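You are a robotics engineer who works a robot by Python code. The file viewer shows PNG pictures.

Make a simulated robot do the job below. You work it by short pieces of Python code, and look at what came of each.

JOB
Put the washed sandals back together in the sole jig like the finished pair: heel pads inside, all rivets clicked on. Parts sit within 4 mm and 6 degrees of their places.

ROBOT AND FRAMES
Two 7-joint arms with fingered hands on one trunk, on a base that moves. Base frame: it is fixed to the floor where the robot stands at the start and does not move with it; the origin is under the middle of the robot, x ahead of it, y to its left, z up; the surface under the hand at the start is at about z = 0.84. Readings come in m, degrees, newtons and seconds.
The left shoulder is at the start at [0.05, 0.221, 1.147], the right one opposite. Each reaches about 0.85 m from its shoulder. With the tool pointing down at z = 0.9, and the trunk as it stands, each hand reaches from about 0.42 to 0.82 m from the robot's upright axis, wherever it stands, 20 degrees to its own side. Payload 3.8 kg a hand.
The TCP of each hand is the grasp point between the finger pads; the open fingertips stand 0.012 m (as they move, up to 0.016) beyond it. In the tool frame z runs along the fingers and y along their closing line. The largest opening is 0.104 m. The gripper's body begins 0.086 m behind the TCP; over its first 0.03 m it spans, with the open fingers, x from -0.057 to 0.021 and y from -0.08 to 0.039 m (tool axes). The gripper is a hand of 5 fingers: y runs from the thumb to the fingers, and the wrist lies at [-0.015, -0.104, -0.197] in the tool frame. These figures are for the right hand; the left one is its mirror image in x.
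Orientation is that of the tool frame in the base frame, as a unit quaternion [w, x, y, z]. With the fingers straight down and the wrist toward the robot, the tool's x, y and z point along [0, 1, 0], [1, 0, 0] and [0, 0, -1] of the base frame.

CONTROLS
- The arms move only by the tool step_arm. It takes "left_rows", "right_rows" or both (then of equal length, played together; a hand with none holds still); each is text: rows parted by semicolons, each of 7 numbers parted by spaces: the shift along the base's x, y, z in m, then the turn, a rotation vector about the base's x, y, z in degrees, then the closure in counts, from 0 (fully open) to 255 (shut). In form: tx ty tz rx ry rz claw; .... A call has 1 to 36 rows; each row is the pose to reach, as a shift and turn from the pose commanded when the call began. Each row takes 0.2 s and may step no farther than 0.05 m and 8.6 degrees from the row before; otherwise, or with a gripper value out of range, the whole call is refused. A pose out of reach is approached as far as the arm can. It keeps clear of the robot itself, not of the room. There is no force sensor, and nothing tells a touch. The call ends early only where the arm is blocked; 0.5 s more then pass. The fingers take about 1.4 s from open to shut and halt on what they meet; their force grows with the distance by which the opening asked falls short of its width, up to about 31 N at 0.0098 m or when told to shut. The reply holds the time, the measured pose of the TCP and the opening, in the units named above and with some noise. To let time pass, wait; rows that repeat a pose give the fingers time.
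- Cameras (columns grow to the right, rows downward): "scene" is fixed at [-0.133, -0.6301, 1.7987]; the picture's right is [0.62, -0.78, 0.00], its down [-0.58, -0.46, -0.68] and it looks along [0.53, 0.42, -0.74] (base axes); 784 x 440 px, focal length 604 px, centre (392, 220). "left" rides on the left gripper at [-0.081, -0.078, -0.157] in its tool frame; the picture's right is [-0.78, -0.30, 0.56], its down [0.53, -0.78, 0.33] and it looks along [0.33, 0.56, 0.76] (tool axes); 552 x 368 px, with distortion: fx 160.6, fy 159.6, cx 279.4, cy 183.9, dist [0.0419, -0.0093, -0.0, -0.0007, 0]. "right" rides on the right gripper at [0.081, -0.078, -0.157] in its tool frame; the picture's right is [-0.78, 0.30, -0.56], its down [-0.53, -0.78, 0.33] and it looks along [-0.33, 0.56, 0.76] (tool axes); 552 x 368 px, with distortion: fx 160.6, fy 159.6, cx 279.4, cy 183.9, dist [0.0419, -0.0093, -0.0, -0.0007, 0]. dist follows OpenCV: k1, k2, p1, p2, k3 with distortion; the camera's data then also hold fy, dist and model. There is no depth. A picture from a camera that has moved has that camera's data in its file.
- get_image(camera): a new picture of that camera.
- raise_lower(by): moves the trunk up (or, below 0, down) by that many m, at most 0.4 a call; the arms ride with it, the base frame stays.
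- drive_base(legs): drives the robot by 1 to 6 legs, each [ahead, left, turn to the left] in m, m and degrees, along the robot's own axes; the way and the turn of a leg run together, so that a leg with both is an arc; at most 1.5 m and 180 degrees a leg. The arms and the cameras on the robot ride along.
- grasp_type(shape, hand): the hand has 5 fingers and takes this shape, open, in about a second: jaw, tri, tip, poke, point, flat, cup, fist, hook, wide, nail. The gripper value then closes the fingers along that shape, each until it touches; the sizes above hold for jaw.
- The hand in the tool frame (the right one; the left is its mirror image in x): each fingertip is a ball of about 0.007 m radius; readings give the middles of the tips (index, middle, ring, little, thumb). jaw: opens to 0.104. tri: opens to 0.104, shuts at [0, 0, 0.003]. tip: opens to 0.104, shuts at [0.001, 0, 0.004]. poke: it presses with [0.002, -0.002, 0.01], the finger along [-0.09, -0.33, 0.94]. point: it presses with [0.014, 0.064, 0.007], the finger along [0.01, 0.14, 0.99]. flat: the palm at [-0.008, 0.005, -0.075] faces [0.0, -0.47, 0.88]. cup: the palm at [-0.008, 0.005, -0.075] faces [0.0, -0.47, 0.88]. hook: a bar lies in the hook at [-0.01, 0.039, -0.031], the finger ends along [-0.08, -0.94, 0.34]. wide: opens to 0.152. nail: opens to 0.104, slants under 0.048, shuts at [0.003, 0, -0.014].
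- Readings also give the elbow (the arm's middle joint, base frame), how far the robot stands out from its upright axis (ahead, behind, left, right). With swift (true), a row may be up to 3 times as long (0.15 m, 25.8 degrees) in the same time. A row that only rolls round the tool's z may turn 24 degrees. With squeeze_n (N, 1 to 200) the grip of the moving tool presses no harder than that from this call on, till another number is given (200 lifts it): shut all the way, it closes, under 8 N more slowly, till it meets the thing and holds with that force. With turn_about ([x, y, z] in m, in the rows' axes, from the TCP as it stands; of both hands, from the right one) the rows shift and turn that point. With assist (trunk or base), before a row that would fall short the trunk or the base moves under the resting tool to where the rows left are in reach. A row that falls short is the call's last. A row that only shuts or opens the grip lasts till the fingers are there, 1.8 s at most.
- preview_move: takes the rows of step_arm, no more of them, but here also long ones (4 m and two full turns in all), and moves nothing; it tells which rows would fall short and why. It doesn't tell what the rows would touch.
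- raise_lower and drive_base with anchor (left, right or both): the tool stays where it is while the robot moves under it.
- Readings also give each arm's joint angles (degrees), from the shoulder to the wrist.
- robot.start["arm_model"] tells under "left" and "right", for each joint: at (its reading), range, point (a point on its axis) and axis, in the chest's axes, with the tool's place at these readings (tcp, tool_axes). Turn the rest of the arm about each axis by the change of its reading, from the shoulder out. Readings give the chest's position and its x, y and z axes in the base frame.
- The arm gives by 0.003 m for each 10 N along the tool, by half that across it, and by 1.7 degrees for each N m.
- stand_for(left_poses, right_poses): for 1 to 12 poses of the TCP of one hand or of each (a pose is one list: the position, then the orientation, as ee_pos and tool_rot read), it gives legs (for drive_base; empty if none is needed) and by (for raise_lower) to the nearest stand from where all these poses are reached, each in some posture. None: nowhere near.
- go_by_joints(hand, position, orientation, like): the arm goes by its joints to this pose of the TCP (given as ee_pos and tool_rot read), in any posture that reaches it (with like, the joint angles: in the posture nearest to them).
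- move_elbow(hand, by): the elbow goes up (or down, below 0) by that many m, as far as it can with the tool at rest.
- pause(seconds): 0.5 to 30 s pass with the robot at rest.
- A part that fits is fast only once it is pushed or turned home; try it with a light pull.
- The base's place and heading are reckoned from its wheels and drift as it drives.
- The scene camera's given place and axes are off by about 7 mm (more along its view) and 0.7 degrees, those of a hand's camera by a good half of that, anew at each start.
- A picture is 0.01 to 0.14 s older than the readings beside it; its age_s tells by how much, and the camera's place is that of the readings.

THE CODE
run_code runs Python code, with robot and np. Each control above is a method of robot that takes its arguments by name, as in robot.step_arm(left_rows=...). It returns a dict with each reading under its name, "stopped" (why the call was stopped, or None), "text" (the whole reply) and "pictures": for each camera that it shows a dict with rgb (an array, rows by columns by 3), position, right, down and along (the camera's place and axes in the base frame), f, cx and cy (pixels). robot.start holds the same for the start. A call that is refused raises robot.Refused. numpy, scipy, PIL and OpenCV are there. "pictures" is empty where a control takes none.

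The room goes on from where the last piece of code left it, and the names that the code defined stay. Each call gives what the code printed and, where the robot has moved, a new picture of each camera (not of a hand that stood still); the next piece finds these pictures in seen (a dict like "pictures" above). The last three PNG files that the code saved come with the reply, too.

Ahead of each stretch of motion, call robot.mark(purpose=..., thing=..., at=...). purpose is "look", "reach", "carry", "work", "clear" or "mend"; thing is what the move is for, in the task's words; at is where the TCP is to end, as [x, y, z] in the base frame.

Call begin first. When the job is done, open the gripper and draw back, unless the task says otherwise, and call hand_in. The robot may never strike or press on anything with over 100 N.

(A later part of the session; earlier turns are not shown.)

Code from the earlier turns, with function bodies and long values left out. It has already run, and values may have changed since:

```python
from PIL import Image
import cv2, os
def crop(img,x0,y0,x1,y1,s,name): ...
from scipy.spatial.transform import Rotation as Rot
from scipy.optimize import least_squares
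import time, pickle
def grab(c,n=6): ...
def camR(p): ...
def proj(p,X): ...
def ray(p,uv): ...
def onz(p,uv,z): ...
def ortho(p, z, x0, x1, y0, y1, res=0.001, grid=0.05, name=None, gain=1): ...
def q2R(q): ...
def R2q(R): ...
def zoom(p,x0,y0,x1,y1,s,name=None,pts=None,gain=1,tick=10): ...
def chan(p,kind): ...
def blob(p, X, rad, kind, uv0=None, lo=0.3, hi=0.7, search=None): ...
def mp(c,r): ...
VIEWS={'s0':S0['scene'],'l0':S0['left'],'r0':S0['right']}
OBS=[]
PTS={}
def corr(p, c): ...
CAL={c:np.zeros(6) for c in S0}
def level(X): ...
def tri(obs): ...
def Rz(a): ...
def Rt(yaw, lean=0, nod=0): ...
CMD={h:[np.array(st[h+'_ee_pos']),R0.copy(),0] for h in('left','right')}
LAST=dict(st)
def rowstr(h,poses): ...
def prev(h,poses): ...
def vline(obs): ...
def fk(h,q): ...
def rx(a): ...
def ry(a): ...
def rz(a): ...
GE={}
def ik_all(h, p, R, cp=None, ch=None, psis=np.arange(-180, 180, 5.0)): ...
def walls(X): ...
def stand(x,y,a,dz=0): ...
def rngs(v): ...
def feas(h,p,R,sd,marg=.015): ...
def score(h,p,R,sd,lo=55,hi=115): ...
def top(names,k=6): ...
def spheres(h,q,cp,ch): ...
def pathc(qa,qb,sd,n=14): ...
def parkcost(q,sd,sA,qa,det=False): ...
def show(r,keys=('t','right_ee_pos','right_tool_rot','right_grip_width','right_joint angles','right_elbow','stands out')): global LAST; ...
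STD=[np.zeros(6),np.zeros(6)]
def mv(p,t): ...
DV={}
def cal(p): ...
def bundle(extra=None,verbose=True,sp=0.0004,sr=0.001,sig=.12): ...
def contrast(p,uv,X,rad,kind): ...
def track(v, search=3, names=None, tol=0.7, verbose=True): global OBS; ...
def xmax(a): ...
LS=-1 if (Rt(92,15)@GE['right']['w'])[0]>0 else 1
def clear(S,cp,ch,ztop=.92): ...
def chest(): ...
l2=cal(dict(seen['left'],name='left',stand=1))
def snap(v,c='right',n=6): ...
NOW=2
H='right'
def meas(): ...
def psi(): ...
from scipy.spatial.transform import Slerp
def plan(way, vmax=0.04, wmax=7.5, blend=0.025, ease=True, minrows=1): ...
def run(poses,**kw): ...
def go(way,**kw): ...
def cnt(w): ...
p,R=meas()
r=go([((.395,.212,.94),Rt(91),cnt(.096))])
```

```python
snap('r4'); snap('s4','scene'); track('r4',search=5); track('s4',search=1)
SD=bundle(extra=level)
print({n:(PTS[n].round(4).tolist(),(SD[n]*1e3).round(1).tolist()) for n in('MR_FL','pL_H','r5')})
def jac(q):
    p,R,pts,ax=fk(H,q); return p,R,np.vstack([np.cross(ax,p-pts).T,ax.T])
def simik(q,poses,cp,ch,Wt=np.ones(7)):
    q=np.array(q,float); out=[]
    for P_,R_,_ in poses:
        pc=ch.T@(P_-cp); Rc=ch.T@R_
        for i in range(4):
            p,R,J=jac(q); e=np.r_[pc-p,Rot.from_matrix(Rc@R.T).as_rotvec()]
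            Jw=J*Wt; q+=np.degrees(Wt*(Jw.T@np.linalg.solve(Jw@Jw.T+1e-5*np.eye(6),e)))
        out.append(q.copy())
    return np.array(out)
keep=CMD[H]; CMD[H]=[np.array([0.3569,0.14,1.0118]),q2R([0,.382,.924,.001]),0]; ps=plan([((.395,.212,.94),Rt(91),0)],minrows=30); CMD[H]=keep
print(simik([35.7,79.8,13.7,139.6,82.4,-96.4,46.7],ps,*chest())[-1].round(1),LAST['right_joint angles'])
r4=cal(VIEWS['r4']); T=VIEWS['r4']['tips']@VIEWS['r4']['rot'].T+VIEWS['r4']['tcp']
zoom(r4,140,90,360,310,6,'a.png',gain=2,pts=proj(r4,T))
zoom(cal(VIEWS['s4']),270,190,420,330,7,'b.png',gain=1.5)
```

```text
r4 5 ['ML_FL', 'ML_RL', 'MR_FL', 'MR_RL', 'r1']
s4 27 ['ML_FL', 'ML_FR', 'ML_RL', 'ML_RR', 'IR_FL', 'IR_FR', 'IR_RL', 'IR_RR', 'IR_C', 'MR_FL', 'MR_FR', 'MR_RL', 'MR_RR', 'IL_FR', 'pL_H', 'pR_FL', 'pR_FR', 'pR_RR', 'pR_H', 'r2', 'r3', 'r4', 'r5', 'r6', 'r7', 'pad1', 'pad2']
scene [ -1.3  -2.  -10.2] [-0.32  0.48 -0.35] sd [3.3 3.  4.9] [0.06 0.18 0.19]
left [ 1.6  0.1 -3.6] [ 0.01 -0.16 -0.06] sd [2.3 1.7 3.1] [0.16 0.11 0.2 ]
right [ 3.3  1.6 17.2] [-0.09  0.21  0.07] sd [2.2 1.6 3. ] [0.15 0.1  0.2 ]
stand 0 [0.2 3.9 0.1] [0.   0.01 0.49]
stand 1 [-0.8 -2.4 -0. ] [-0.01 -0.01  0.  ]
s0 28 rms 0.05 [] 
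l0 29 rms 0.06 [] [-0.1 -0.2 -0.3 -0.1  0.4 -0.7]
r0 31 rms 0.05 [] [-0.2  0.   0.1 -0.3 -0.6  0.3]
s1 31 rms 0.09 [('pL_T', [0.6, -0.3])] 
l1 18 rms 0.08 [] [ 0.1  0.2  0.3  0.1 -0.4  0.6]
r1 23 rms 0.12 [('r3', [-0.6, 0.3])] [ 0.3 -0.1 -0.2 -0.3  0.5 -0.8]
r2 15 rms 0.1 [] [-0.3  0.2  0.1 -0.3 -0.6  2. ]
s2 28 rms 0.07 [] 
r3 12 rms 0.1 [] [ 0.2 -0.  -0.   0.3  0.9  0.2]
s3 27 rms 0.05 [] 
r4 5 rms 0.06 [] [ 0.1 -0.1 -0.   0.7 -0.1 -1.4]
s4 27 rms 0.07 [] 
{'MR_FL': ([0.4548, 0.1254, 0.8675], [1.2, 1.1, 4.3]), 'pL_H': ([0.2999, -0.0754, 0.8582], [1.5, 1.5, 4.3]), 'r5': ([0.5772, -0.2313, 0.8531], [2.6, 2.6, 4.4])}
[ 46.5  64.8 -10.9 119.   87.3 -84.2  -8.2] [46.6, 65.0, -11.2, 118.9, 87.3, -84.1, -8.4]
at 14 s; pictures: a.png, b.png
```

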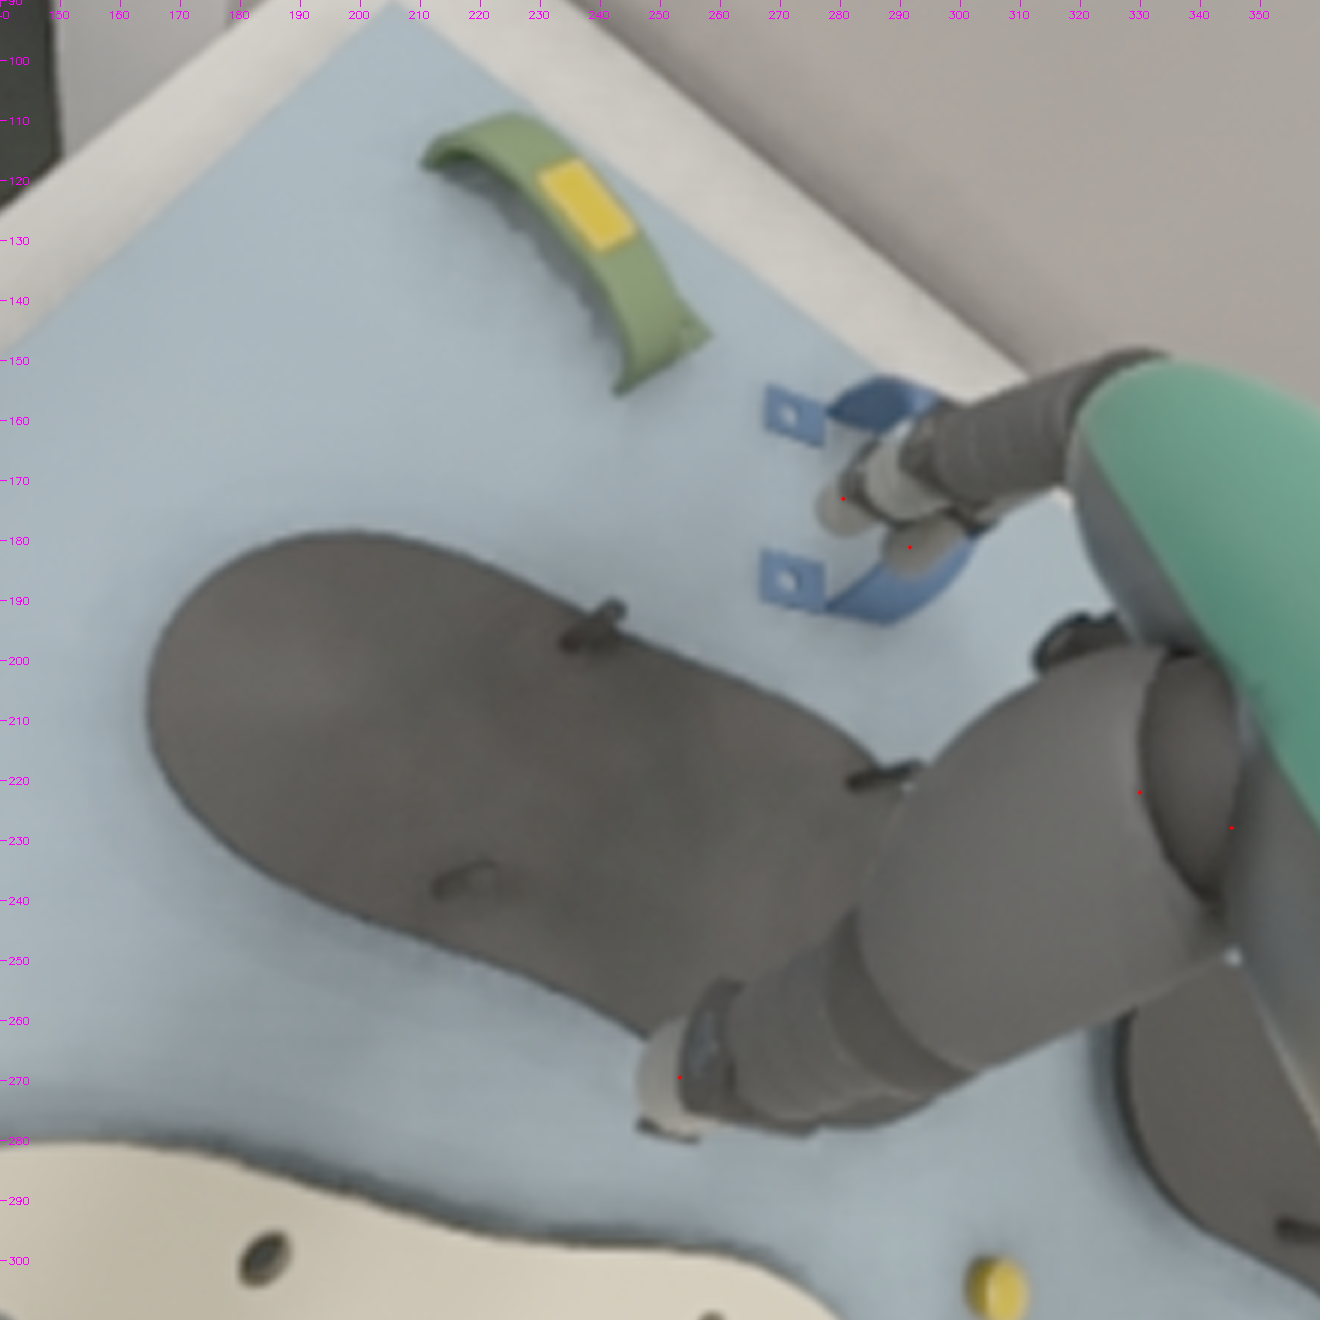

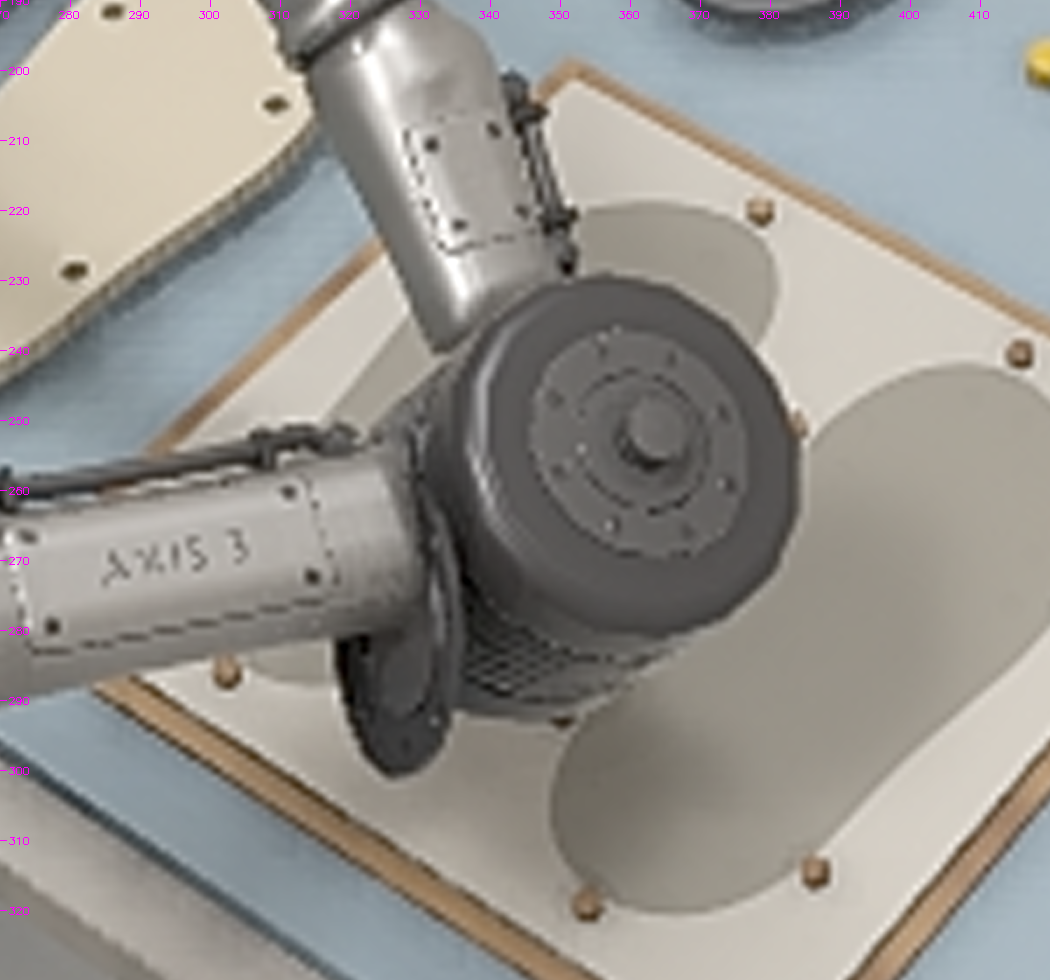

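```python
def simway(q,start,way,sd,label=None,step=.03):
    keep=CMD[H]; CMD[H]=[np.array(start[0]),start[1],0]; ps=plan([(w[0],w[1],0) for w in way],vmax=step); CMD[H]=keep
    Q=simik(q,ps,*sd); g=GE[H]['rng']; cp,ch=sd
    E=np.array([cp+ch@fk(H,a)[2][3] for a in Q]); m=np.minimum(Q-g[:,0],g[:,1]-Q).min(0)
    if label: print(f'{label:8s} elbow zmin {E[:,2].min():.3f} ymin {E[:,1].min():.2f} end {E[-1].round(2)} margin {m.min():.0f} (j{m.argmin()+1}) q {Q[-1].round(0)}')
    return Q[-1]
sd=chest(); p,R=meas()
seq=[('OL',(.395,.212),0),('JL',(.40,-.07),0),('OR',(.68,.235),8),('JR',(.405,-.195),8),('MR',(.405,.09),0),('JR',(.405,-.195),0),('ML',(.68,.103),0),('JL',(.40,-.07),0),
     ('IR',(.685,0),0),('JR',(.405,-.195),0),('IL',(.675,.337),14),('JL',(.40,-.07),14)]
for ps0 in(85,100):
    s=[a for a in ik_all(H,p,R,*sd,psis=[ps0]) if a[1][5]<0]; q=s[0][1]; print('psi',ps0,s[0][2].round(3)); cur=(p,R)
    for n,xy,ln in seq:
        R2=Rt(92,LS*ln); way=[((*cur[0][:2],.94),cur[1]),((*xy,.94),R2),((*xy,.87),R2)]
        q=simway(q,cur,way,sd,n); cur=(np.array(way[-1][0]),R2)
```

```text
psi 85 [ 0.338 -0.206  1.074]
OL       elbow zmin 1.064 ymin -0.21 end [ 0.33 -0.21  1.06] margin 24 (j4) q [ 99.  84. -85. 120.  98. -54. -13.]
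JL       elbow zmin 1.048 ymin -0.34 end [ 0.13 -0.34  1.05] margin 15 (j2) q [109. 132. -92. 122. 119. -74. -60.]
OR       elbow zmin 1.048 ymin -0.34 end [ 0.38 -0.03  1.06] margin 15 (j2) q [101.  46. -81.  34. 112. -68. -67.]
JR       elbow zmin 1.027 ymin -0.34 end [ 0.07 -0.34  1.03] margin 2 (j2) q [114. 145. -91. 112. 119. -84. -82.]
MR       elbow zmin 1.030 ymin -0.34 end [ 0.25 -0.29  1.07] margin 3 (j2) q [ 98. 107. -85. 126. 111. -57. -35.]
JR       elbow zmin 1.043 ymin -0.34 end [ 0.1  -0.34  1.04] margin 8 (j2) q [110. 139. -91. 107. 123. -87. -79.]
ML       elbow zmin 1.046 ymin -0.34 end [ 0.38 -0.08  1.06] margin 8 (j2) q [ 99.  57. -78.  32. 117. -81. -74.]
JL       elbow zmin 1.062 ymin -0.34 end [ 0.13 -0.34  1.06] margin 15 (j2) q [105. 132. -90. 122. 121. -71. -62.]
IR       elbow zmin 1.059 ymin -0.34 end [ 0.37 -0.12  1.06] margin 15 (j2) q [ 98.  64. -75.  26. 117. -89. -84.]
JR       elbow zmin 1.056 ymin -0.34 end [ 0.1  -0.34  1.06] margin 8 (j2) q [107. 139. -90. 107. 125. -85. -80.]
IL       elbow zmin 1.059 ymin -0.34 end [0.34 0.1  1.07] margin 0 (j4) q [103.  19. -72.   2. 103. -64. -76.]
JL       elbow zmin 1.080 ymin 0.10 end [0.29 0.11 1.2 ] margin -112 (j4) q [ 131.   11.  -79. -110.   92.  -99. -169.]
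psi 100 [ 0.325 -0.209  1.138]
OL       elbow zmin 1.125 ymin -0.21 end [ 0.33 -0.21  1.13] margin 24 (j4) q [-14. 104.  23. 120. 108. -43. -17.]
JL       elbow zmin 0.860 ymin -0.25 end [ 0.17 -0.24  0.86] margin -2 (j6) q [ -10.   36.   66.  122.   91. -113.  -50.]
OR       elbow zmin 0.865 ymin -0.25 end [ 0.38 -0.01  1.11] margin -2 (j6) q [-61. 139.  41.  34. 163. -59. -77.]
JR       elbow zmin 0.855 ymin -0.26 end [ 0.15 -0.24  0.86] margin -12 (j6) q [ -11.   32.   84.  112.   88. -123.  -72.]
MR       elbow zmin 0.860 ymin -0.26 end [ 0.25 -0.25  0.92] margin -13 (j6) q [ -5.  55.  38. 126.  89. -87. -29.]
JR       elbow zmin 0.866 ymin -0.26 end [ 0.17 -0.25  0.87] margin -15 (j6) q [ -11.   36.   81.  107.   89. -127.  -67.]
ML       elbow zmin 0.871 ymin -0.26 end [ 0.38 -0.07  1.11] margin -15 (j6) q [-57. 128.  34.  32. 169. -74. -85.]
JL       elbow zmin 1.112 ymin -0.31 end [ 0.15 -0.31  1.19] margin -4 (j5) q [ 65. 136. -73. 122. 148. -53. -82.]
IR       elbow zmin 0.992 ymin -0.31 end [ 0.38 -0.1   1.03] margin 6 (j6) q [ 82.  55. -12.  26.  67. -99. -84.]
JR       elbow zmin 0.847 ymin -0.23 end [ 0.19 -0.21  0.85] margin -25 (j6) q [   2.   35.   80.  107.   81. -136.  -68.]
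IL       elbow zmin 0.852 ymin -0.22 end [0.35 0.09 1.07] margin -25 (j6) q [100.  20. -27.   8.  58. -67. -73.]
JL       elbow zmin 0.825 ymin -0.22 end [ 0.15 -0.21  0.83] margin -3 (j6) q [  -5.   26.   69.  132.   82. -114.  -60.]
at 14 s; pictures: none, as the robot has not moved
```

```python
for ps0 in(60,66,70,74,78,82,85):
    s=[a for a in ik_all(H,p,R,*sd,psis=[ps0]) if a[1][5]<0]; q=s[0][1]; print('psi',ps0,s[0][2].round(3),q.round(0)); cur=(p,R)
    if ps0 in(74,78,82):
      for n,xy,ln in seq[:10]:
        R2=Rt(92,LS*ln); way=[((*cur[0][:2],.94),cur[1]),((*xy,.94),R2),((*xy,.87),R2)]
        q=simway(q,cur,way,sd,n); cur=(np.array(way[-1][0]),R2)
```

```text
psi 60 [ 0.341 -0.168  0.972] [ 46.  65. -11. 119.  87. -84.  -8.]
psi 66 [ 0.342 -0.181  0.995] [ 50.  70. -17. 119.  90. -79.  -8.]
psi 70 [ 0.342 -0.188  1.011] [ 53.  73. -22. 119.  93. -76.  -8.]
psi 74 [ 0.342 -0.194  1.027] [ 60.  77. -30. 119.  95. -73.  -8.]
OL       elbow zmin 1.026 ymin -0.21 end [ 0.33 -0.21  1.03] margin 24 (j4) q [ 50.  80. -33. 120.  92. -61. -13.]
JL       elbow zmin 1.027 ymin -0.32 end [ 0.14 -0.32  1.16] margin 11 (j2) q [ 75. 134. -77. 122. 140. -57. -75.]
OR       elbow zmin 1.014 ymin -0.32 end [ 0.38 -0.01  1.02] margin 11 (j2) q [ 88.  40. -38.  34.  78. -77. -66.]
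JR       elbow zmin 1.015 ymin -0.33 end [ 0.08 -0.33  1.17] margin -1 (j2) q [  78.  145.  -87.  112.  146.  -64. -101.]
MR       elbow zmin 1.170 ymin -0.33 end [ 0.25 -0.26  1.2 ] margin -1 (j2) q [ 39. 121. -40. 126. 140. -37. -54.]
JR       elbow zmin 1.174 ymin -0.32 end [ 0.11 -0.32  1.17] margin 3 (j2) q [ 73. 140. -85. 107. 149. -69. -97.]
ML       elbow zmin 1.017 ymin -0.32 end [ 0.38 -0.07  1.02] margin 4 (j2) q [ 84.  50. -27.  32.  79. -91. -73.]
JL       elbow zmin 0.850 ymin -0.24 end [ 0.18 -0.23  0.85] margin -4 (j6) q [  -6.   35.   65.  122.   89. -116.  -50.]
IR       elbow zmin 0.855 ymin -0.24 end [ 0.38 -0.1   1.1 ] margin -10 (j5) q [-57. 122.  27.  26. 174. -82. -94.]
JR       elbow zmin 1.103 ymin -0.32 end [ 0.12 -0.32  1.18] margin -9 (j5) q [ 70. 141. -84. 107. 151. -68. -99.]
psi 78 [ 0.341 -0.199  1.044] [ 70.  79. -41. 119.  97. -70.  -9.]
OL       elbow zmin 1.040 ymin -0.21 end [ 0.33 -0.21  1.04] margin 24 (j4) q [ 62.  82. -46. 120.  94. -59. -13.]
JL       elbow zmin 1.042 ymin -0.33 end [ 0.14 -0.33  1.14] margin 12 (j2) q [ 81. 133. -80. 122. 136. -60. -72.]
OR       elbow zmin 1.028 ymin -0.33 end [ 0.38 -0.01  1.03] margin 12 (j2) q [ 90.  42. -46.  34.  85. -76. -65.]
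JR       elbow zmin 1.028 ymin -0.33 end [ 0.08 -0.33  1.15] margin 0 (j2) q [ 83. 145. -87. 112. 141. -66. -97.]
MR       elbow zmin 1.150 ymin -0.33 end [ 0.25 -0.27  1.17] margin -0 (j2) q [ 47. 117. -46. 126. 131. -41. -47.]
JR       elbow zmin 1.157 ymin -0.33 end [ 0.11 -0.33  1.16] margin 4 (j2) q [ 78. 140. -86. 107. 144. -71. -94.]
ML       elbow zmin 1.027 ymin -0.33 end [ 0.38 -0.07  1.03] margin 5 (j2) q [ 85.  51. -33.  32.  83. -90. -73.]
JL       elbow zmin 1.021 ymin -0.31 end [ 0.15 -0.31  1.19] margin 8 (j2) q [ 64. 136. -73. 122. 149. -53. -82.]
IR       elbow zmin 0.991 ymin -0.31 end [ 0.38 -0.1   1.03] margin 6 (j6) q [ 82.  55. -12.  26.  67. -99. -84.]
JR       elbow zmin 0.846 ymin -0.22 end [ 0.19 -0.21  0.85] margin -25 (j6) q [   2.   35.   80.  107.   80. -136.  -68.]
psi 82 [ 0.339 -0.203  1.061] [ 87.  82. -60. 119. 100. -66.  -9.]
OL       elbow zmin 1.054 ymin -0.21 end [ 0.33 -0.21  1.05] margin 24 (j4) q [ 80.  84. -65. 120.  96. -56. -13.]
JL       elbow zmin 1.055 ymin -0.34 end [ 0.14 -0.34  1.1 ] margin 14 (j2) q [ 93. 132. -85. 122. 128. -65. -66.]
OR       elbow zmin 1.042 ymin -0.34 end [ 0.38 -0.02  1.04] margin 14 (j2) q [ 94.  44. -61.  34.  97. -72. -66.]
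JR       elbow zmin 1.049 ymin -0.34 end [ 0.07 -0.34  1.1 ] margin 2 (j2) q [ 96. 145. -89. 112. 131. -73. -90.]
MR       elbow zmin 1.101 ymin -0.34 end [ 0.25 -0.29  1.12] margin 2 (j2) q [ 70. 110. -62. 126. 119. -49. -39.]
JR       elbow zmin 1.113 ymin -0.34 end [ 0.1  -0.34  1.11] margin 7 (j2) q [ 91. 139. -88. 107. 135. -77. -87.]
ML       elbow zmin 1.039 ymin -0.34 end [ 0.38 -0.08  1.04] margin 7 (j2) q [ 90.  55. -51.  32.  98. -86. -73.]
JL       elbow zmin 1.046 ymin -0.33 end [ 0.14 -0.33  1.15] margin 12 (j2) q [ 79. 134. -79. 122. 137. -59. -72.]
IR       elbow zmin 1.042 ymin -0.33 end [ 0.38 -0.11  1.04] margin 12 (j2) q [ 87.  60. -40.  26.  91. -94. -83.]
JR       elbow zmin 1.048 ymin -0.32 end [ 0.11 -0.32  1.17] margin 4 (j2) q [ 74. 140. -85. 107. 148. -69. -97.]
psi 85 [ 0.338 -0.206  1.074] [106.  83. -80. 119. 102. -64. -10.]
at 14 s; pictures: none, as the robot has not moved
```

```python
robot.mark(purpose='reach',thing='left outsole (lift the elbow clear of the jig)',at=[0.395,0.212,0.938])
r=robot.move_elbow(hand='right',by=0.09); show(r); print(psi())
snap('r5'); snap('s5','scene'); track('r5',search=3); track('s5',search=1)
r5=cal(VIEWS['r5']); T=VIEWS['r5']['tips']@VIEWS['r5']['rot'].T+VIEWS['r5']['tcp']
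print(proj(r5,T))
a=zoom(r5,270,158,310,194,18,gain=1.6,pts=proj(r5,T),tick=5); b=zoom(r5,236,250,276,286,18,gain=1.6,pts=proj(r5,T),tick=5); Image.fromarray(np.hstack([a,b])).save('a.png')
```

```text
stopped: None {'t': 16.1, 'right_ee_pos': [0.3947, 0.2131, 0.9381], 'right_tool_rot': [0.002, -0.008, 1.0, -0.002], 'right_grip_width': 0.0933, 'right_joint angles': [82.9, 81.4, -56.0, 118.8, 99.6, -67.0, -9.4], 'right_elbow': [0.3376, -0.2003, 1.0601], 'stands out': [0.547, 0.354, 0.358, 0.576]}
81.3
r5 5 ['ML_FL', 'ML_RL', 'MR_FL', 'MR_RL', 'r1']
s5 30 ['ML_FL', 'ML_FR', 'ML_RL', 'ML_RR', 'IR_FL', 'IR_FR', 'IR_RL', 'IR_RR', 'IR_C', 'MR_FL', 'MR_FR', 'MR_RL', 'MR_RR', 'IL_FR', 'pL_FL', 'pL_RR', 'pL_H', 'pR_FR', 'pR_RL', 'pR_RR', 'pR_H', 'r1', 'r2', 'r3', 'r4', 'r5', 'r6', 'r7', 'pad1', 'pad2']
[[281.11710253 174.07784009]
 [292.19787013 182.16184956]
 [330.76913012 223.5960859 ]
 [346.1163276  229.52451241]
 [254.01577934 271.00800383]]
at 16 s; pictures: scene, a.png
```

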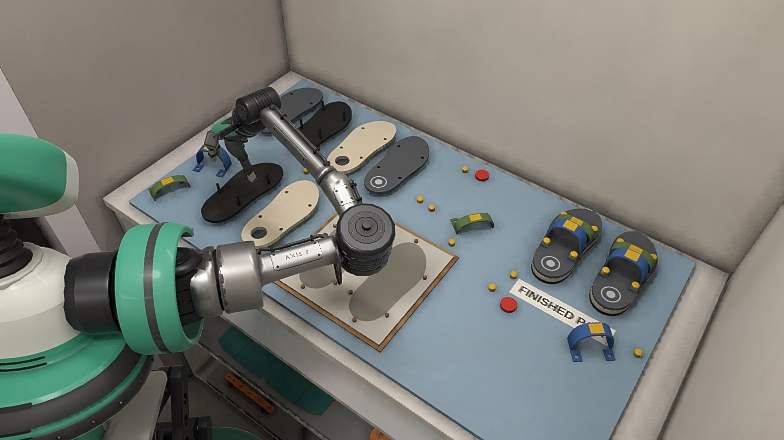

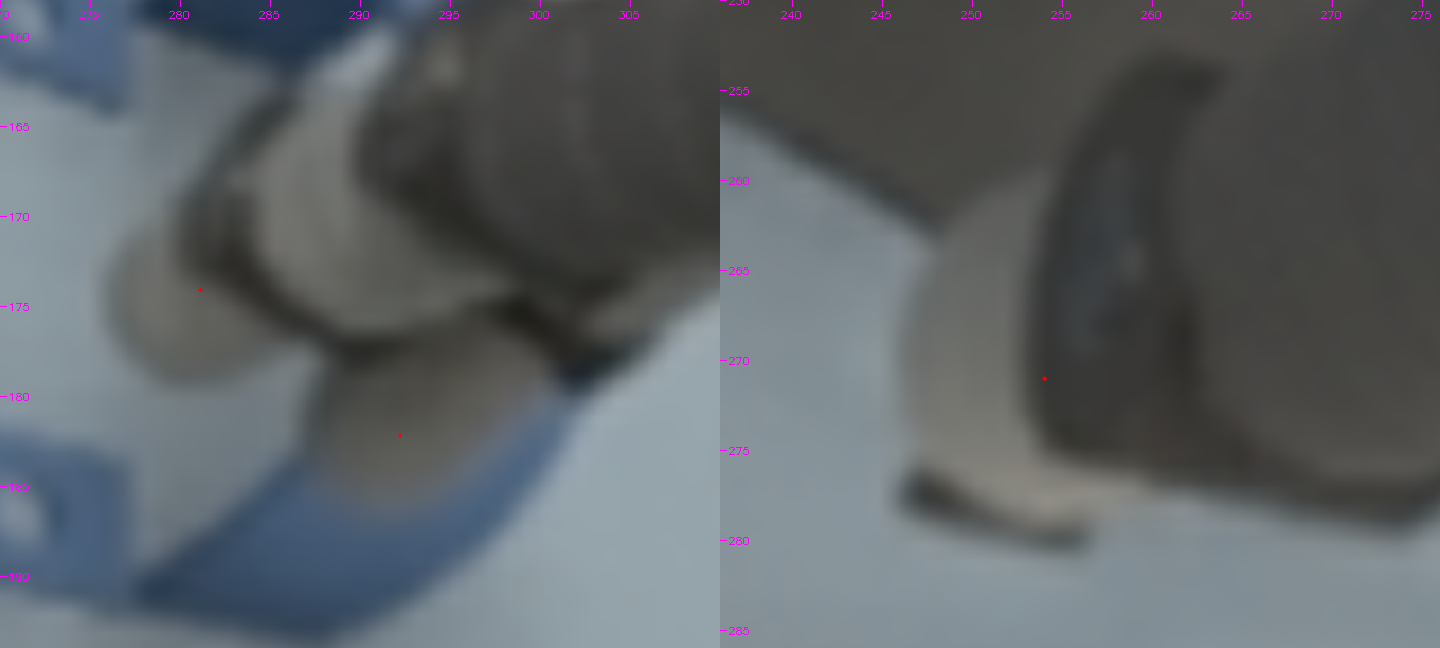

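```python
vs_=[VIEWS[k] for k in('r2','r3','r4','r5')]
CT=np.mean([p['rot'].T@(p['position']-p['tcp']) for p in vs_],0); M=np.mean([camR(p)@p['rot'] for p in vs_],0); U,_,V=np.linalg.svd(M); CRT=U@V
print(CT.round(5),CRT.round(4),np.std([p['rot'].T@(p['position']-p['tcp']) for p in vs_],0))
def toolcam(c=None):
    p=dict(VIEWS['r5'],position=CT.copy(),right=CRT[0],down=CRT[1],along=CRT[2]); return corr(p,CAL['right'] if c is None else c)
TIPOBS=[(VIEWS['r5']['tips'][[0,1,4]],np.array([[280.7,174.5],[291.8,181.8],[254,270.5]]))]
import inspect
def bundle(extra=level,verbose=True,sp=0.0003,sr=0.001,sig=.12,use=None):
    ob=[o for o in OBS if use is None or use(o[0])]
    # still scene views are merged into one
    sc={}
    for v,n,uv,w in ob:
        if VIEWS[v]['name']=='scene': sc.setdefault(n,[]).append(uv)
    ob=[o for o in ob if VIEWS[o[0]]['name']!='scene']+[('s0',n,np.median(u,0),1.) for n,u in sc.items()]
    cnt={}
    for v,n,uv,w in ob: cnt.setdefault(n,set()).add(v)
    names=[n for n in PTS if len(cnt.get(n,()))>=2]; ni={n:i for i,n in enumerate(names)}
    cams=['scene','left','right']
    G={v:[o for o in ob if o[0]==v and o[1] in ni] for v in VIEWS}
    G={v:(np.array([ni[o[1]] for o in g]),np.array([o[2] for o in g]),np.array([o[3] for o in g])) for v,g in G.items() if g}
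    vs=[v for v in G if VIEWS[v]['name']!='scene']; o1=18+6*NOW; o=o1+6*len(vs)
    x0=np.concatenate([CAL[c] for c in cams]+STD[:NOW]+[DV.get(v,np.zeros(6)) for v in vs]+[PTS[n] for n in names])
    cache={}
    def res(x,det=False):
        X=x[o:].reshape(-1,3); r=[]; D={}
        for v,(ii,uv,w) in G.items():
            p=VIEWS[v]; k=cams.index(p['name']); c=x[6*k:6*k+6].copy()
            if v in vs: j=o1+6*vs.index(v); c+=x[j:j+6]
            s=p['stand']; t=x[18+6*s:24+6*s] if s<NOW else np.zeros(6); key=(v,c.tobytes(),t.tobytes(),X[ii].tobytes())
            if key not in cache:
                if len(cache)>20000: cache.clear()
                cache[key]=proj(mv(corr(p,c),t),X[ii])-uv
            e=cache[key]; D[v]=(ii,e); r.append((e*w[:,None]/sig).ravel())
        if det: return D
        r.append(x[0:3]/[.007,.007,.018]); r.append(x[3:6]/.012)
        for k in (1,2): r.append(x[6*k:6*k+3]/[.004,.004,.012]); r.append(x[6*k+3:6*k+6]/.008)
        r.append((x[18:o1].reshape(-1,6)/np.array([.01,.01,.0003,.0005,.0005,.02])).ravel())
        r.append((x[o1:o].reshape(-1,6)/np.array([sp]*3+[sr]*3)).ravel())
        tc=toolcam(x[12:18])
        for T,U in TIPOBS: r.append((proj(tc,T)-U).ravel()/.6)
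        if extra: r.append(extra({n:X[ni[n]] for n in names}))
        return np.concatenate(r)
    s=least_squares(res,x0,loss='soft_l1',f_scale=2.,x_scale=1e-3,max_nfev=12)
    x=s.x; C=np.linalg.inv(s.jac.T@s.jac); sd=np.sqrt(C.diagonal())
    for k,c in enumerate(cams):
        CAL[c]=x[6*k:6*k+6].copy()
        if verbose and c!='left': print(c,(CAL[c][:3]*1e3).round(1),np.degrees(CAL[c][3:]).round(2),'sd',(sd[6*k:6*k+3]*1e3).round(1),np.degrees(sd[6*k+3:6*k+6]).round(2))
    for k in range(NOW):
        STD[k]=x[18+6*k:24+6*k].copy()
        if verbose: print('stand',k,(STD[k][:3]*1e3).round(1),np.degrees(STD[k][3:]).round(2))
    for j,v in enumerate(vs): DV[v]=x[o1+6*j:o1+6*j+6].copy()
    for n in names: PTS[n]=x[o:].reshape(-1,3)[ni[n]].copy()
    for v,(ii,e) in list(res(x,True).items())[-(verbose if verbose>1 else 99):]:
        if verbose: print(v,len(ii),'rms',np.sqrt((e**2).mean()).round(2),[(names[i],a.round(1).tolist()) for i,a in zip(ii,e) if np.linalg.norm(a)>.5], (DV[v]*1e3).round(1) if v in vs else '')
    return {n:sd[o:].reshape(-1,3)[ni[n]] for n in names}
t0=time.time(); SD=bundle(); print(time.time()-t0)
for n in SD: print(n,PTS[n].round(4),(SD[n]*1e3).round(1))
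print(proj(toolcam(),TIPOBS[0][0])-TIPOBS[0][1])
```

```text
[ 0.08173 -0.07762 -0.15748] [[-0.7764  0.2967 -0.556 ]
 [-0.5349 -0.7768  0.3324]
 [-0.3333  0.5555  0.7618]] [0.00110204 0.00104784 0.00040455]
scene [ -1.4  -2.  -10.9] [-0.33  0.46 -0.36] sd [2.6 1.6 3.4] [0.06 0.14 0.16]
right [ 3.1  1.9 16.5] [-0.09  0.21  0.04] sd [0.4 0.6 0.9] [0.13 0.09 0.15]
stand 0 [0.7 3.6 0.1] [0.   0.01 0.5 ]
stand 1 [-0.6 -2.4 -0.1] [-0.01 -0.01  0.02]
s0 36 rms 0.07 [] 
l0 29 rms 0.05 [] [-0.1 -0.2 -0.2 -0.   0.4 -0.8]
r0 31 rms 0.04 [] [-0.2  0.   0.1 -0.4 -0.7  0.5]
l1 18 rms 0.08 [] [ 0.1  0.2  0.2 -0.1 -0.5  0.7]
r1 23 rms 0.12 [('r3', [-0.5, 0.3])] [ 0.2 -0.  -0.1 -0.3  0.6 -0.7]
r2 15 rms 0.09 [] [-0.3  0.   0.1  0.1 -1.   2.1]
r3 12 rms 0.09 [] [ 0.1 -0.1  0.   0.7  0.7  0.1]
r4 5 rms 0.06 [] [-0.1 -0.4  0.1  1.7 -0.2 -0.9]
r5 5 rms 0.04 [] [ 0.3  0.5 -0.3 -1.5  0.6 -0.6]
1.7518012523651123
ML_FL [0.727  0.1399 0.8672] [1.9 1.4 1.6]
ML_FR [0.73   0.0725 0.8675] [2.  1.4 1.6]
ML_RL [0.6409 0.1324 0.8671] [1.6 1.1 1.5]
ML_RR [0.6439 0.0731 0.8671] [1.7 1.1 1.6]
IR_FL [0.7325 0.0324 0.8653] [2.1 1.4 1.6]
IR_FR [ 0.7356 -0.0349  0.8654] [2.2 1.5 1.6]
IR_RL [0.6461 0.0229 0.8654] [1.8 1.2 1.6]
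IR_RR [ 0.649  -0.0365  0.8654] [1.9 1.3 1.6]
IR_C [ 0.6086 -0.0083  0.8656] [1.7 1.1 1.6]
MR_FL [0.4544 0.1253 0.8673] [1.  0.6 1.6]
MR_FR [0.4579 0.0579 0.8673] [1.1 0.7 1.6]
MR_RL [0.3682 0.1158 0.8672] [0.7 0.4 1.6]
MR_RR [0.3713 0.0563 0.8674] [0.9 0.6 1.6]
IL_FR [0.7199 0.3083 0.865 ] [1.9 1.7 1.6]
IL_RR [0.6328 0.3084 0.8653] [1.6 1.4 1.6]
IL_C [0.5926 0.3359 0.8654] [1.5 1.4 1.6]
pL_T [ 0.5246 -0.0794  0.8582] [1.6 1.1 1.7]
pL_FL [ 0.4547 -0.0171  0.8582] [1.3 0.8 1.6]
pL_FR [ 0.4647 -0.1199  0.8581] [1.6 1.1 1.7]
pL_RL [ 0.3413 -0.0312  0.8584] [1.1 0.8 1.6]
pL_RR [ 0.3463 -0.1176  0.8584] [1.3 1.1 1.7]
pL_H [ 0.2996 -0.0757  0.8583] [1.2 1.  1.7]
pR_T [ 0.5296 -0.175   0.8581] [1.9 1.4 1.7]
pR_FL [ 0.4656 -0.1409  0.8583] [1.6 1.2 1.7]
pR_FR [ 0.4664 -0.2444  0.858 ] [2.  1.5 1.7]
pR_RL [ 0.3483 -0.1555  0.8582] [1.5 1.2 1.7]
pR_RR [ 0.3521 -0.2421  0.8582] [1.8 1.5 1.7]
pR_H [ 0.3061 -0.2022  0.8584] [1.6 1.4 1.7]
r1 [0.541  0.1519 0.853 ] [1.2 0.8 1.6]
r2 [ 0.7774 -0.1277  0.8531] [2.6 1.7 1.7]
r3 [ 0.6341 -0.106   0.8532] [2.  1.3 1.7]
r4 [ 0.6299 -0.1409  0.8531] [2.1 1.4 1.7]
r5 [ 0.577  -0.2314  0.8531] [2.2 1.6 1.7]
r6 [ 0.5859 -0.3743  0.8531] [2.6 2.  1.7]
r7 [ 0.5336 -0.358   0.853 ] [2.5 1.9 1.7]
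pad1 [ 0.7861 -0.169   0.853 ] [2.7 1.8 1.7]
pad2 [ 0.5191 -0.4037  0.8527] [2.6 2.1 1.8]
[[ 0.16652901 -0.42230983]
 [ 0.10843035  0.34702126]
 [-0.13894172  0.24516918]]
at 16 s; pictures: none, as the robot has not moved
```

```python
CT=np.array([.0812,-.078,-.157])
from scipy.ndimage import gaussian_filter1d, map_coordinates
def resample(C,n=160,sm=1.):
    C=np.asarray(C,float); d=np.r_[0,np.cumsum(np.linalg.norm(np.diff(np.vstack([C,C[:1]]),axis=0),axis=1))]
    t=np.linspace(0,d[-1],n,endpoint=False); D=np.vstack([C,C[:1]]); O=np.stack([np.interp(t,d,D[:,k]) for k in(0,1)],1)
    if sm:
        A=gaussian_filter1d(O,sm,axis=0,mode='wrap'); O=2*A-gaussian_filter1d(A,sm,axis=0,mode='wrap')
    return O
def normals(C):
    T=np.roll(C,-1,0)-np.roll(C,1,0); N=np.stack([T[:,1],-T[:,0]],1); N/=np.linalg.norm(N,axis=1,keepdims=True)
    return N if ((C-C.mean(0))*N).sum()>0 else -N
def edges(p,X,Tn,Nw,ch,pol,srch=2.5,minc=6):
    # X points, Tn tangents, Nw outward directions; pol +1: channel rises outward
    uv=proj(p,X); t=proj(p,X+Tn*1e-3)-uv; n=np.stack([t[:,1],-t[:,0]],1); n/=np.linalg.norm(n,axis=1,keepdims=True)+1e-12
    sg=np.sign(((proj(p,X+Nw*1e-3)-uv)*n).sum(1)); n*=sg[:,None]; tt=np.stack([-n[:,1],n[:,0]],1)
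    s=np.arange(-srch-1,srch+1.01,.1); prof=0
    for k in(-.7,0,.7):
        G=uv[:,None,:]+n[:,None,:]*s[None,:,None]+tt[:,None,:]*k
        prof=prof+map_coordinates(ch,[G[...,1],G[...,0]],order=3,mode='nearest')/3
    g=(prof[:,12:]-prof[:,:-12])/1.2; g=g*pol if pol else np.abs(g); ss=s[6:-6]; i=g.argmax(1); ok=(i>1)&(i<len(ss)-2)&(g.max(1)>minc)
    Hh,Ww=ch.shape; ok&=(uv[:,0]>4)&(uv[:,0]<Ww-5)&(uv[:,1]>4)&(uv[:,1]<Hh-5)
    ii=np.clip(i,1,len(ss)-2); k=np.arange(len(X)); a,b,c=g[k,ii-1],g[k,ii],g[k,ii+1]; off=ss[ii]+.1*np.clip(.5*(a-c)/(a-2*b+c-1e-9),-1,1)
    return uv+n*off[:,None],n,ok,g.max(1)
def contour(p,z,x0,x1,y0,y1,f,seed):
    im=ortho(p,z,x0,x1,y0,y1,res=.0005,grid=0).astype(float); m=f(im).astype(np.uint8)
    n,lab=cv2.connectedComponents(m); l=lab[int((x1-seed[0])/.0005),int((y1-seed[1])/.0005)]
    c=max(cv2.findContours((lab==l).astype(np.uint8),cv2.RETR_EXTERNAL,cv2.CHAIN_APPROX_NONE)[0],key=len)[:,0]
    return np.stack([x1-c[:,1]*.0005,y1-c[:,0]*.0005],1)
V={k:cal(VIEWS[k]) for k in VIEWS}
def refine_outline(C,z,views,pol,kind='light',far=False):
    for it in range(3):
        N=normals(C); T=np.stack([-N[:,1],N[:,0]],1); X=np.c_[C,np.full(len(C),z)]; N3=np.c_[N,0*N[:,0]]; T3=np.c_[T,0*N[:,0]]; rows=[]
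        for v in views:
            p=V[v]; e,n,ok,g=edges(p,X,T3,N3,chan(p,kind),pol,2 if it==0 else 1.2,4); uv=proj(p,X)
            a=((proj(p,X+N3*1e-3)-uv)*n).sum(1); b=((proj(p,X+[0,0,1e-3])-uv)*n).sum(1); d=((e-uv)*n).sum(1)
            if far: ok&=((p['position']-X)*N3).sum(1)<0.02
            rows+=[(i,a[i],b[i],d[i]) for i in np.where(ok)[0]]
        rows=np.array(rows); I=rows[:,0].astype(int); K_=len(C)
        s=least_squares(lambda x:np.r_[(rows[:,1]*x[I]+rows[:,2]*x[-1]-rows[:,3])/.15,(np.roll(x[:-1],1)-2*x[:-1]+np.roll(x[:-1],-1))/.08,x[-1]/(1e-3 if far else 9)],np.zeros(K_+1),loss='cauchy')
        C=resample(C+N*s.x[:-1,None]*1e-3,K_,1.5); z+=s.x[-1]*1e-3
    return C,z,np.median(np.abs(s.fun[:len(rows)]))*.15
gr=lambda im:im.mean(2)<145
a=ortho(V['r0'],.855,.28,.55,-.26,0,res=.0005,grid=0); print(a[270,140],a[270,260])
th=(a[270,140].mean()+a[270,260].mean())/2
JLo=resample(contour(V['r0'],.855,.28,.55,-.26,0,lambda im:(im.mean(2)<th)&(im[...,0]-im[...,2]<26),(.4,-.07)),160,3)
JRo=resample(contour(V['r0'],.855,.28,.55,-.26,0,lambda im:(im.mean(2)<th)&(im[...,0]-im[...,2]<26),(.4,-.2)),160,3)
JLo,zl,e1=refine_outline(JLo,.855,['r0','l0','s0','r1','l1'],1); JRo,zr,e2=refine_outline(JRo,.855,['r0','l0','s2','r1'],1); print(zl,zr,e1,e2)
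MRo=resample(contour(V['l0'],.8673,.28,.53,.03,.15,lambda im:im[...,0]-im[...,2]>10,(.42,.09)),160,3)
MRo,_,e3=refine_outline(MRo,.8673,['l0','s0','r1','l1'],-1,'light',far=True); print(e3)
def frame(pre):
    FL,FR,RL,RR=[PTS[pre+'_'+k] for k in('FL','FR','RL','RR')]; o=(RL+RR)/2; l=(FL-FR+RL-RR)[:2]; a=np.arctan2(-l[0],l[1]); return o,a
def loc(X,o,a): return (np.asarray(X)[...,:2]-o[:2])@rz(a)[:2,:2]
for pre in('MR','ML','IR'):
    o,a=frame(pre); print(pre,o.round(4),np.degrees(a).round(2),(loc([PTS[pre+'_'+k] for k in('FL','FR','RL','RR')],o,a)*1e3).round(1).tolist())
o,a=frame('MR'); TM=loc(MRo,o,a); print(TM.min(0),TM.max(0))
from scipy.spatial import cKDTree
def icp(T,C):
    D=resample(C,3000,0); N=normals(resample(C,3000,20)); kd=cKDTree(D)
    def f(x):
        Y=T@rz(x[2])[:2,:2].T+x[:2]; _,i=kd.query(Y); return ((Y-D[i])*N[i]).sum(1)
    s=least_squares(lambda x:f(x)-f(x).mean(),[*(C.mean(0)-T.mean(0)),0.04],x_scale=[1e-3,1e-3,1e-2]); return s.x,f(s.x)
for nm,T,C in(('JR',TM,JRo),('JL',TM*[1,-1],JLo)):
    x,e=icp(T,C); print(nm,x[:2].round(4),np.degrees(x[2]).round(2),'mean',e.mean().round(5),'sd',e.std().round(5))
import matplotlib; matplotlib.use('Agg'); import matplotlib.pyplot as plt
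x,_=icp(TM,JRo); TJ=loc(JRo,x,x[2]); x2,_=icp(TM*[1,-1],JLo); TJ2=loc(JLo,x2,x2[2])*[1,-1]
plt.figure(figsize=(14,7)); [plt.plot(*(t*1e3).T,lw=.8) for t in(TM,TJ,TJ2)]; plt.plot(*(loc([PTS[n] for n in PTS if n.startswith('pR')],x,x[2])*1e3).T,'o'); plt.plot(*(loc([PTS[n] for n in PTS if n.startswith('pL')],x2,x2[2])*[1,-1]*1e3).T,'x'); plt.axis('equal'); plt.grid(); plt.savefig('a.png'); plt.close()
```

```text
[124 120 107] [175 169 155]
0.8557328682461776 0.8556624979308477 0.08910531120210725 0.06479446092565748
0.05740658029176741
MR [0.3698 0.0861 0.8673] 2.93 [[86.6, 34.9], [86.6, -32.6], [-0.0, 29.8], [0.0, -29.8]]
ML [0.6424 0.1027 0.8671] 2.72 [[86.3, 33.2], [86.1, -34.4], [-0.1, 29.7], [0.1, -29.7]]
IR [ 0.6475 -0.0068  0.8654] 2.75 [[86.7, 35.1], [86.7, -32.3], [-0.0, 29.7], [0.0, -29.7]]
[-0.07013101 -0.04614379] [0.14345541 0.04736122]
JR [ 0.3817 -0.1982] 3.58 mean -0.00066 sd 0.00144
JL [ 0.3682 -0.0696] 1.01 mean -0.00471 sd 0.00809
Traceback (most recent call last):
  File "code33", line 65, in <module>
    import matplotlib; matplotlib.use('Agg'); import matplotlib.pyplot as plt
    ^^^^^^^^^^^^^^^^^
ModuleNotFoundError: No module named 'matplotlib'
at 16 s; pictures: none, as the robot has not moved
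```

```python
def omap(p,z,x0,x1,y0,y1,curves=(),pts=(),res=.0005,gain=1,grid=0):
    im=ortho(p,z,x0,x1,y0,y1,res=res,grid=grid,gain=gain)
    for C in curves:
        for q in C: cv2.circle(im,(int((y1-q[1])/res*16),int((x1-q[0])/res*16)),10,(255,0,0),-1,cv2.LINE_AA,4)
    for q in pts: cv2.drawMarker(im,(int(round((y1-q[1])/res)),int(round((x1-q[0])/res))),(0,255,0),0,7,1)
    return im
Image.fromarray(np.hstack([omap(V['r0'],.8557,.28,.55,-.27,0,[JLo,JRo]),omap(V['l0'],.8673,.28,.55,.02,.16,[MRo])])).resize((1230,810)).save('a.png')
```

```text
at 16 s; pictures: a.png
```

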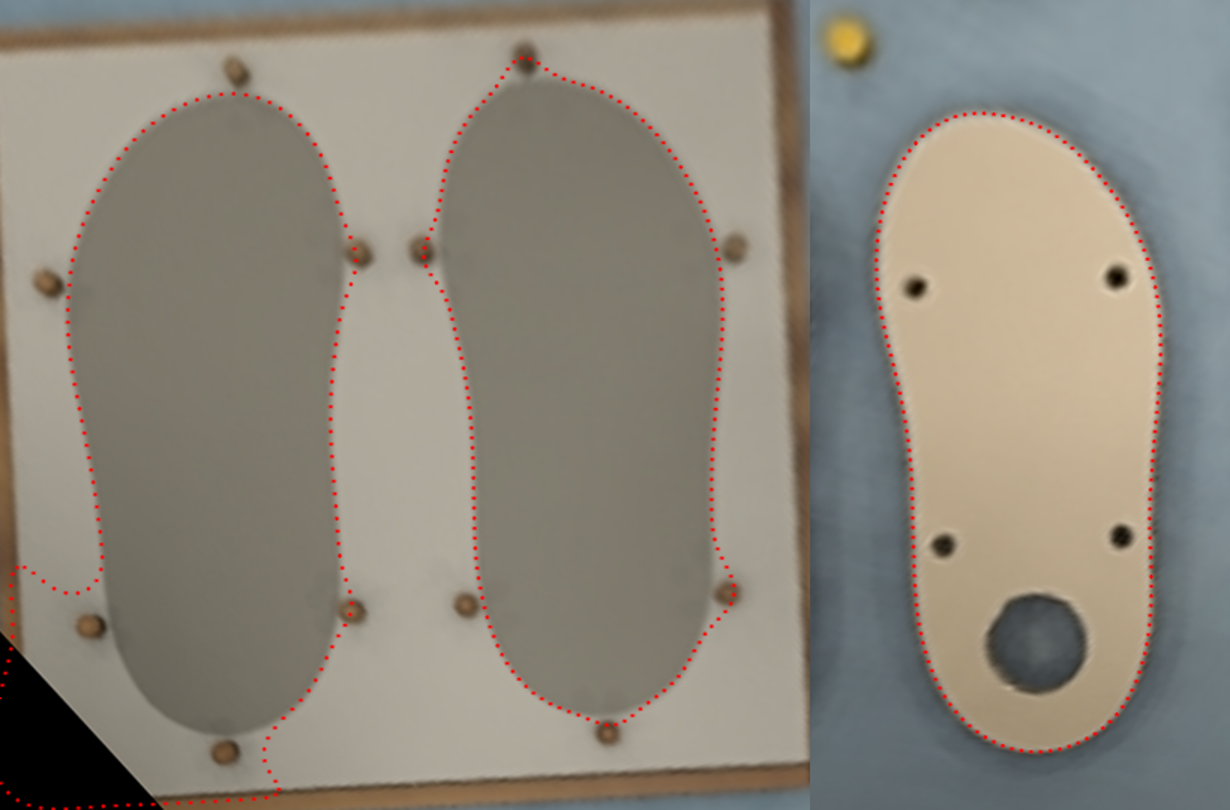

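```python
HOLES=np.array([[.0865,.0348],[.0865,-.0327],[0,.0297],[0,-.0297]])   # right foot: FL FR RL RR
def holes(side): return HOLES if side=='R' else (HOLES*[1,-1])[[1,0,3,2]]
def outl(side): return TM if side=='R' else TM*[1,-1]
def poseR(x): return rz(x[3])@ry(x[5])@rx(x[4])
def sole_pts(side,x,cam):
    # x: x y ztop yaw roll pitch thick grow ; silhouette points seen from cam
    C=outl(side); N=normals(C); R=poseR(x); C=C+N*x[7]; N3=np.c_[N,0*N[:,0]]@R.T; X=np.c_[C,0*N[:,0]]@R.T+x[:3]
    near=((cam-X)*N3).sum(1)>0; T3=np.cross(R[:,2],N3)
    return X-np.outer(near,R[:,2])*x[6],T3,N3,near
def fitsole(ps,side,x0,free,pol,kind='light',far=False,mask=None,srch=(4,2.5,1.5,1.2),minc=4,prior=None,verbose=True):
    x=np.array(x0,float); free=list(free)
    for sr in srch:
        D=[]
        for j,p in enumerate(ps):
            X,T3,N3,near=sole_pts(side,x,p['position']); e,n,ok,g=edges(p,X,T3,N3,chan(p,kind),pol,sr,minc)
            if far: ok&=~near
            if mask is not None: ok&=mask(p,e,X)
            D.append((e,n,ok))
        def f(v):
            y=x.copy(); y[free]=v
            r=[(((proj(p,sole_pts(side,y,p['position'])[0])-e)*n).sum(1))[ok]/.2 for p,(e,n,ok) in zip(ps,D)]
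            if prior is not None: r.append((v-np.array(x0)[free])/prior)
            return np.concatenate(r)
        s=least_squares(f,x[free],loss='cauchy',f_scale=max(1,sr/1.2),x_scale=1e-3); x[free]=s.x
    sd=np.sqrt(np.linalg.inv(s.jac.T@s.jac).diagonal())
    if verbose: print(side,x[:3].round(4),'yaw/roll/pitch',np.degrees(x[3:6]).round(2),'t,grow',(x[6:]*1e3).round(1),'n',[int(d[2].sum()) for d in D],'med px',(np.median(np.abs(s.fun))*.2).round(2),'sd',(sd*1e3).round(1))
    return x
J={}
J['R']=fitsole([V[k] for k in('r0','l0','s2','r1')],'R',[.376,-.198,.8557,.05,0,0,0,0],[0,1,2,3,7],1)
J['L']=fitsole([V[k] for k in('r0','l0','s0','r1','l1')],'L',[.371,-.073,.8557,.05,0,0,0,0],[0,1,2,3,7],1)
for s_,pre in(('R','pR'),('L','pL')):
    Pg=loc([PTS[n] for n in PTS if n.startswith(pre)],J[s_],J[s_][3]); print(s_,(Pg*1e3).round(1).tolist(),'peg centre to outline',(cKDTree(resample(outl(s_),3000,0)).query(Pg)[0]*1e3).round(1))
POSE={}
POSE['OL']=fitsole([V[k] for k in('r4','r5','r3','r2','r1','l1','l0','s2')],'L',[.362,.211,.864,.02,0,0,.005,0],[0,1,2,3,6,7],1)
POSE['OR']=fitsole([V[k] for k in('r1','l1','s0','s3')],'R',[.637,.23,.864,.05,0,0,.005,0],[0,1,2,3,6,7],1)
for xx in np.arange(0,.061,.01):
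    u=TM[TM[:,1]>0]; l=TM[TM[:,1]<0]; u=u[np.argsort(u[:,0])]; l=l[np.argsort(l[:,0])]; print(xx,(np.interp(xx,*u.T)*1e3).round(1),(np.interp(xx,*l.T)*1e3).round(1))
m=cv2.moments((TM*1e3).astype('f4')); print('centroid',m['m10']/m['m00'],m['m01']/m['m00'])
def drawsole(p,side,x):
    X=sole_pts(side,x,p['position'])[0]; Hh=np.c_[holes(side),np.zeros(4)]@poseR(x).T+x[:3]; return proj(p,np.vstack([X[::2],Hh]))
zoom(V['r5'],150,160,310,290,7,'a.png',gain=2,pts=drawsole(V['r5'],'L',POSE['OL']))
zoom(V['r1'],110,55,300,125,7,'b.png',gain=2,pts=np.vstack([drawsole(V['r1'],'L',POSE['OL']),drawsole(V['r1'],'R',POSE['OR'])]))
```

```text
R [ 0.3817 -0.1976  0.8555] yaw/roll/pitch [2.77 0.   0.  ] t,grow [0. 0.] n [160, 93, 144, 113] med px 0.07 sd [0.  0.  0.1 0.5 0. ]
L [ 0.3752 -0.0723  0.8558] yaw/roll/pitch [3.22 0.   0.  ] t,grow [0. 0.] n [156, 160, 157, 158, 87] med px 0.08 sd [0.  0.  0.1 0.4 0. ]
R [[148.9, 15.5], [86.6, 52.6], [82.4, -50.8], [-31.3, 43.7], [-31.7, -42.9], [-75.7, -0.9]] peg centre to outline [5.6 5.4 5.5 5.3 5.7 5.7]
L [[148.7, -15.6], [82.5, 50.6], [86.7, -52.6], [-31.5, 42.9], [-31.4, -43.6], [-75.6, 0.9]] peg centre to outline [5.5 5.3 5.4 5.6 5.3 5.6]
L [0.3623 0.2073 0.8647] yaw/roll/pitch [3.21 0.   0.  ] t,grow [ 6.9 -0. ] n [120, 120, 158, 160, 138, 159, 149, 160] med px 0.11 sd [0.  0.  0.1 0.5 0.2 0. ]
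R [0.6348 0.2253 0.8641] yaw/roll/pitch [3.05 0.   0.  ] t,grow [6.5 0.2] n [153, 156, 159, 159] med px 0.08 sd [0.2 0.1 0.2 1.1 0.3 0.1]
0.0 39.8 -39.2
0.01 39.5 -39.7
0.02 39.2 -40.8
0.03 39.4 -42.1
0.04 40.1 -43.5
0.05 41.4 -44.8
0.06 43.1 -45.8
centroid 38.94346646440863 0.9985764295867015
at 16 s; pictures: a.png, b.png
```

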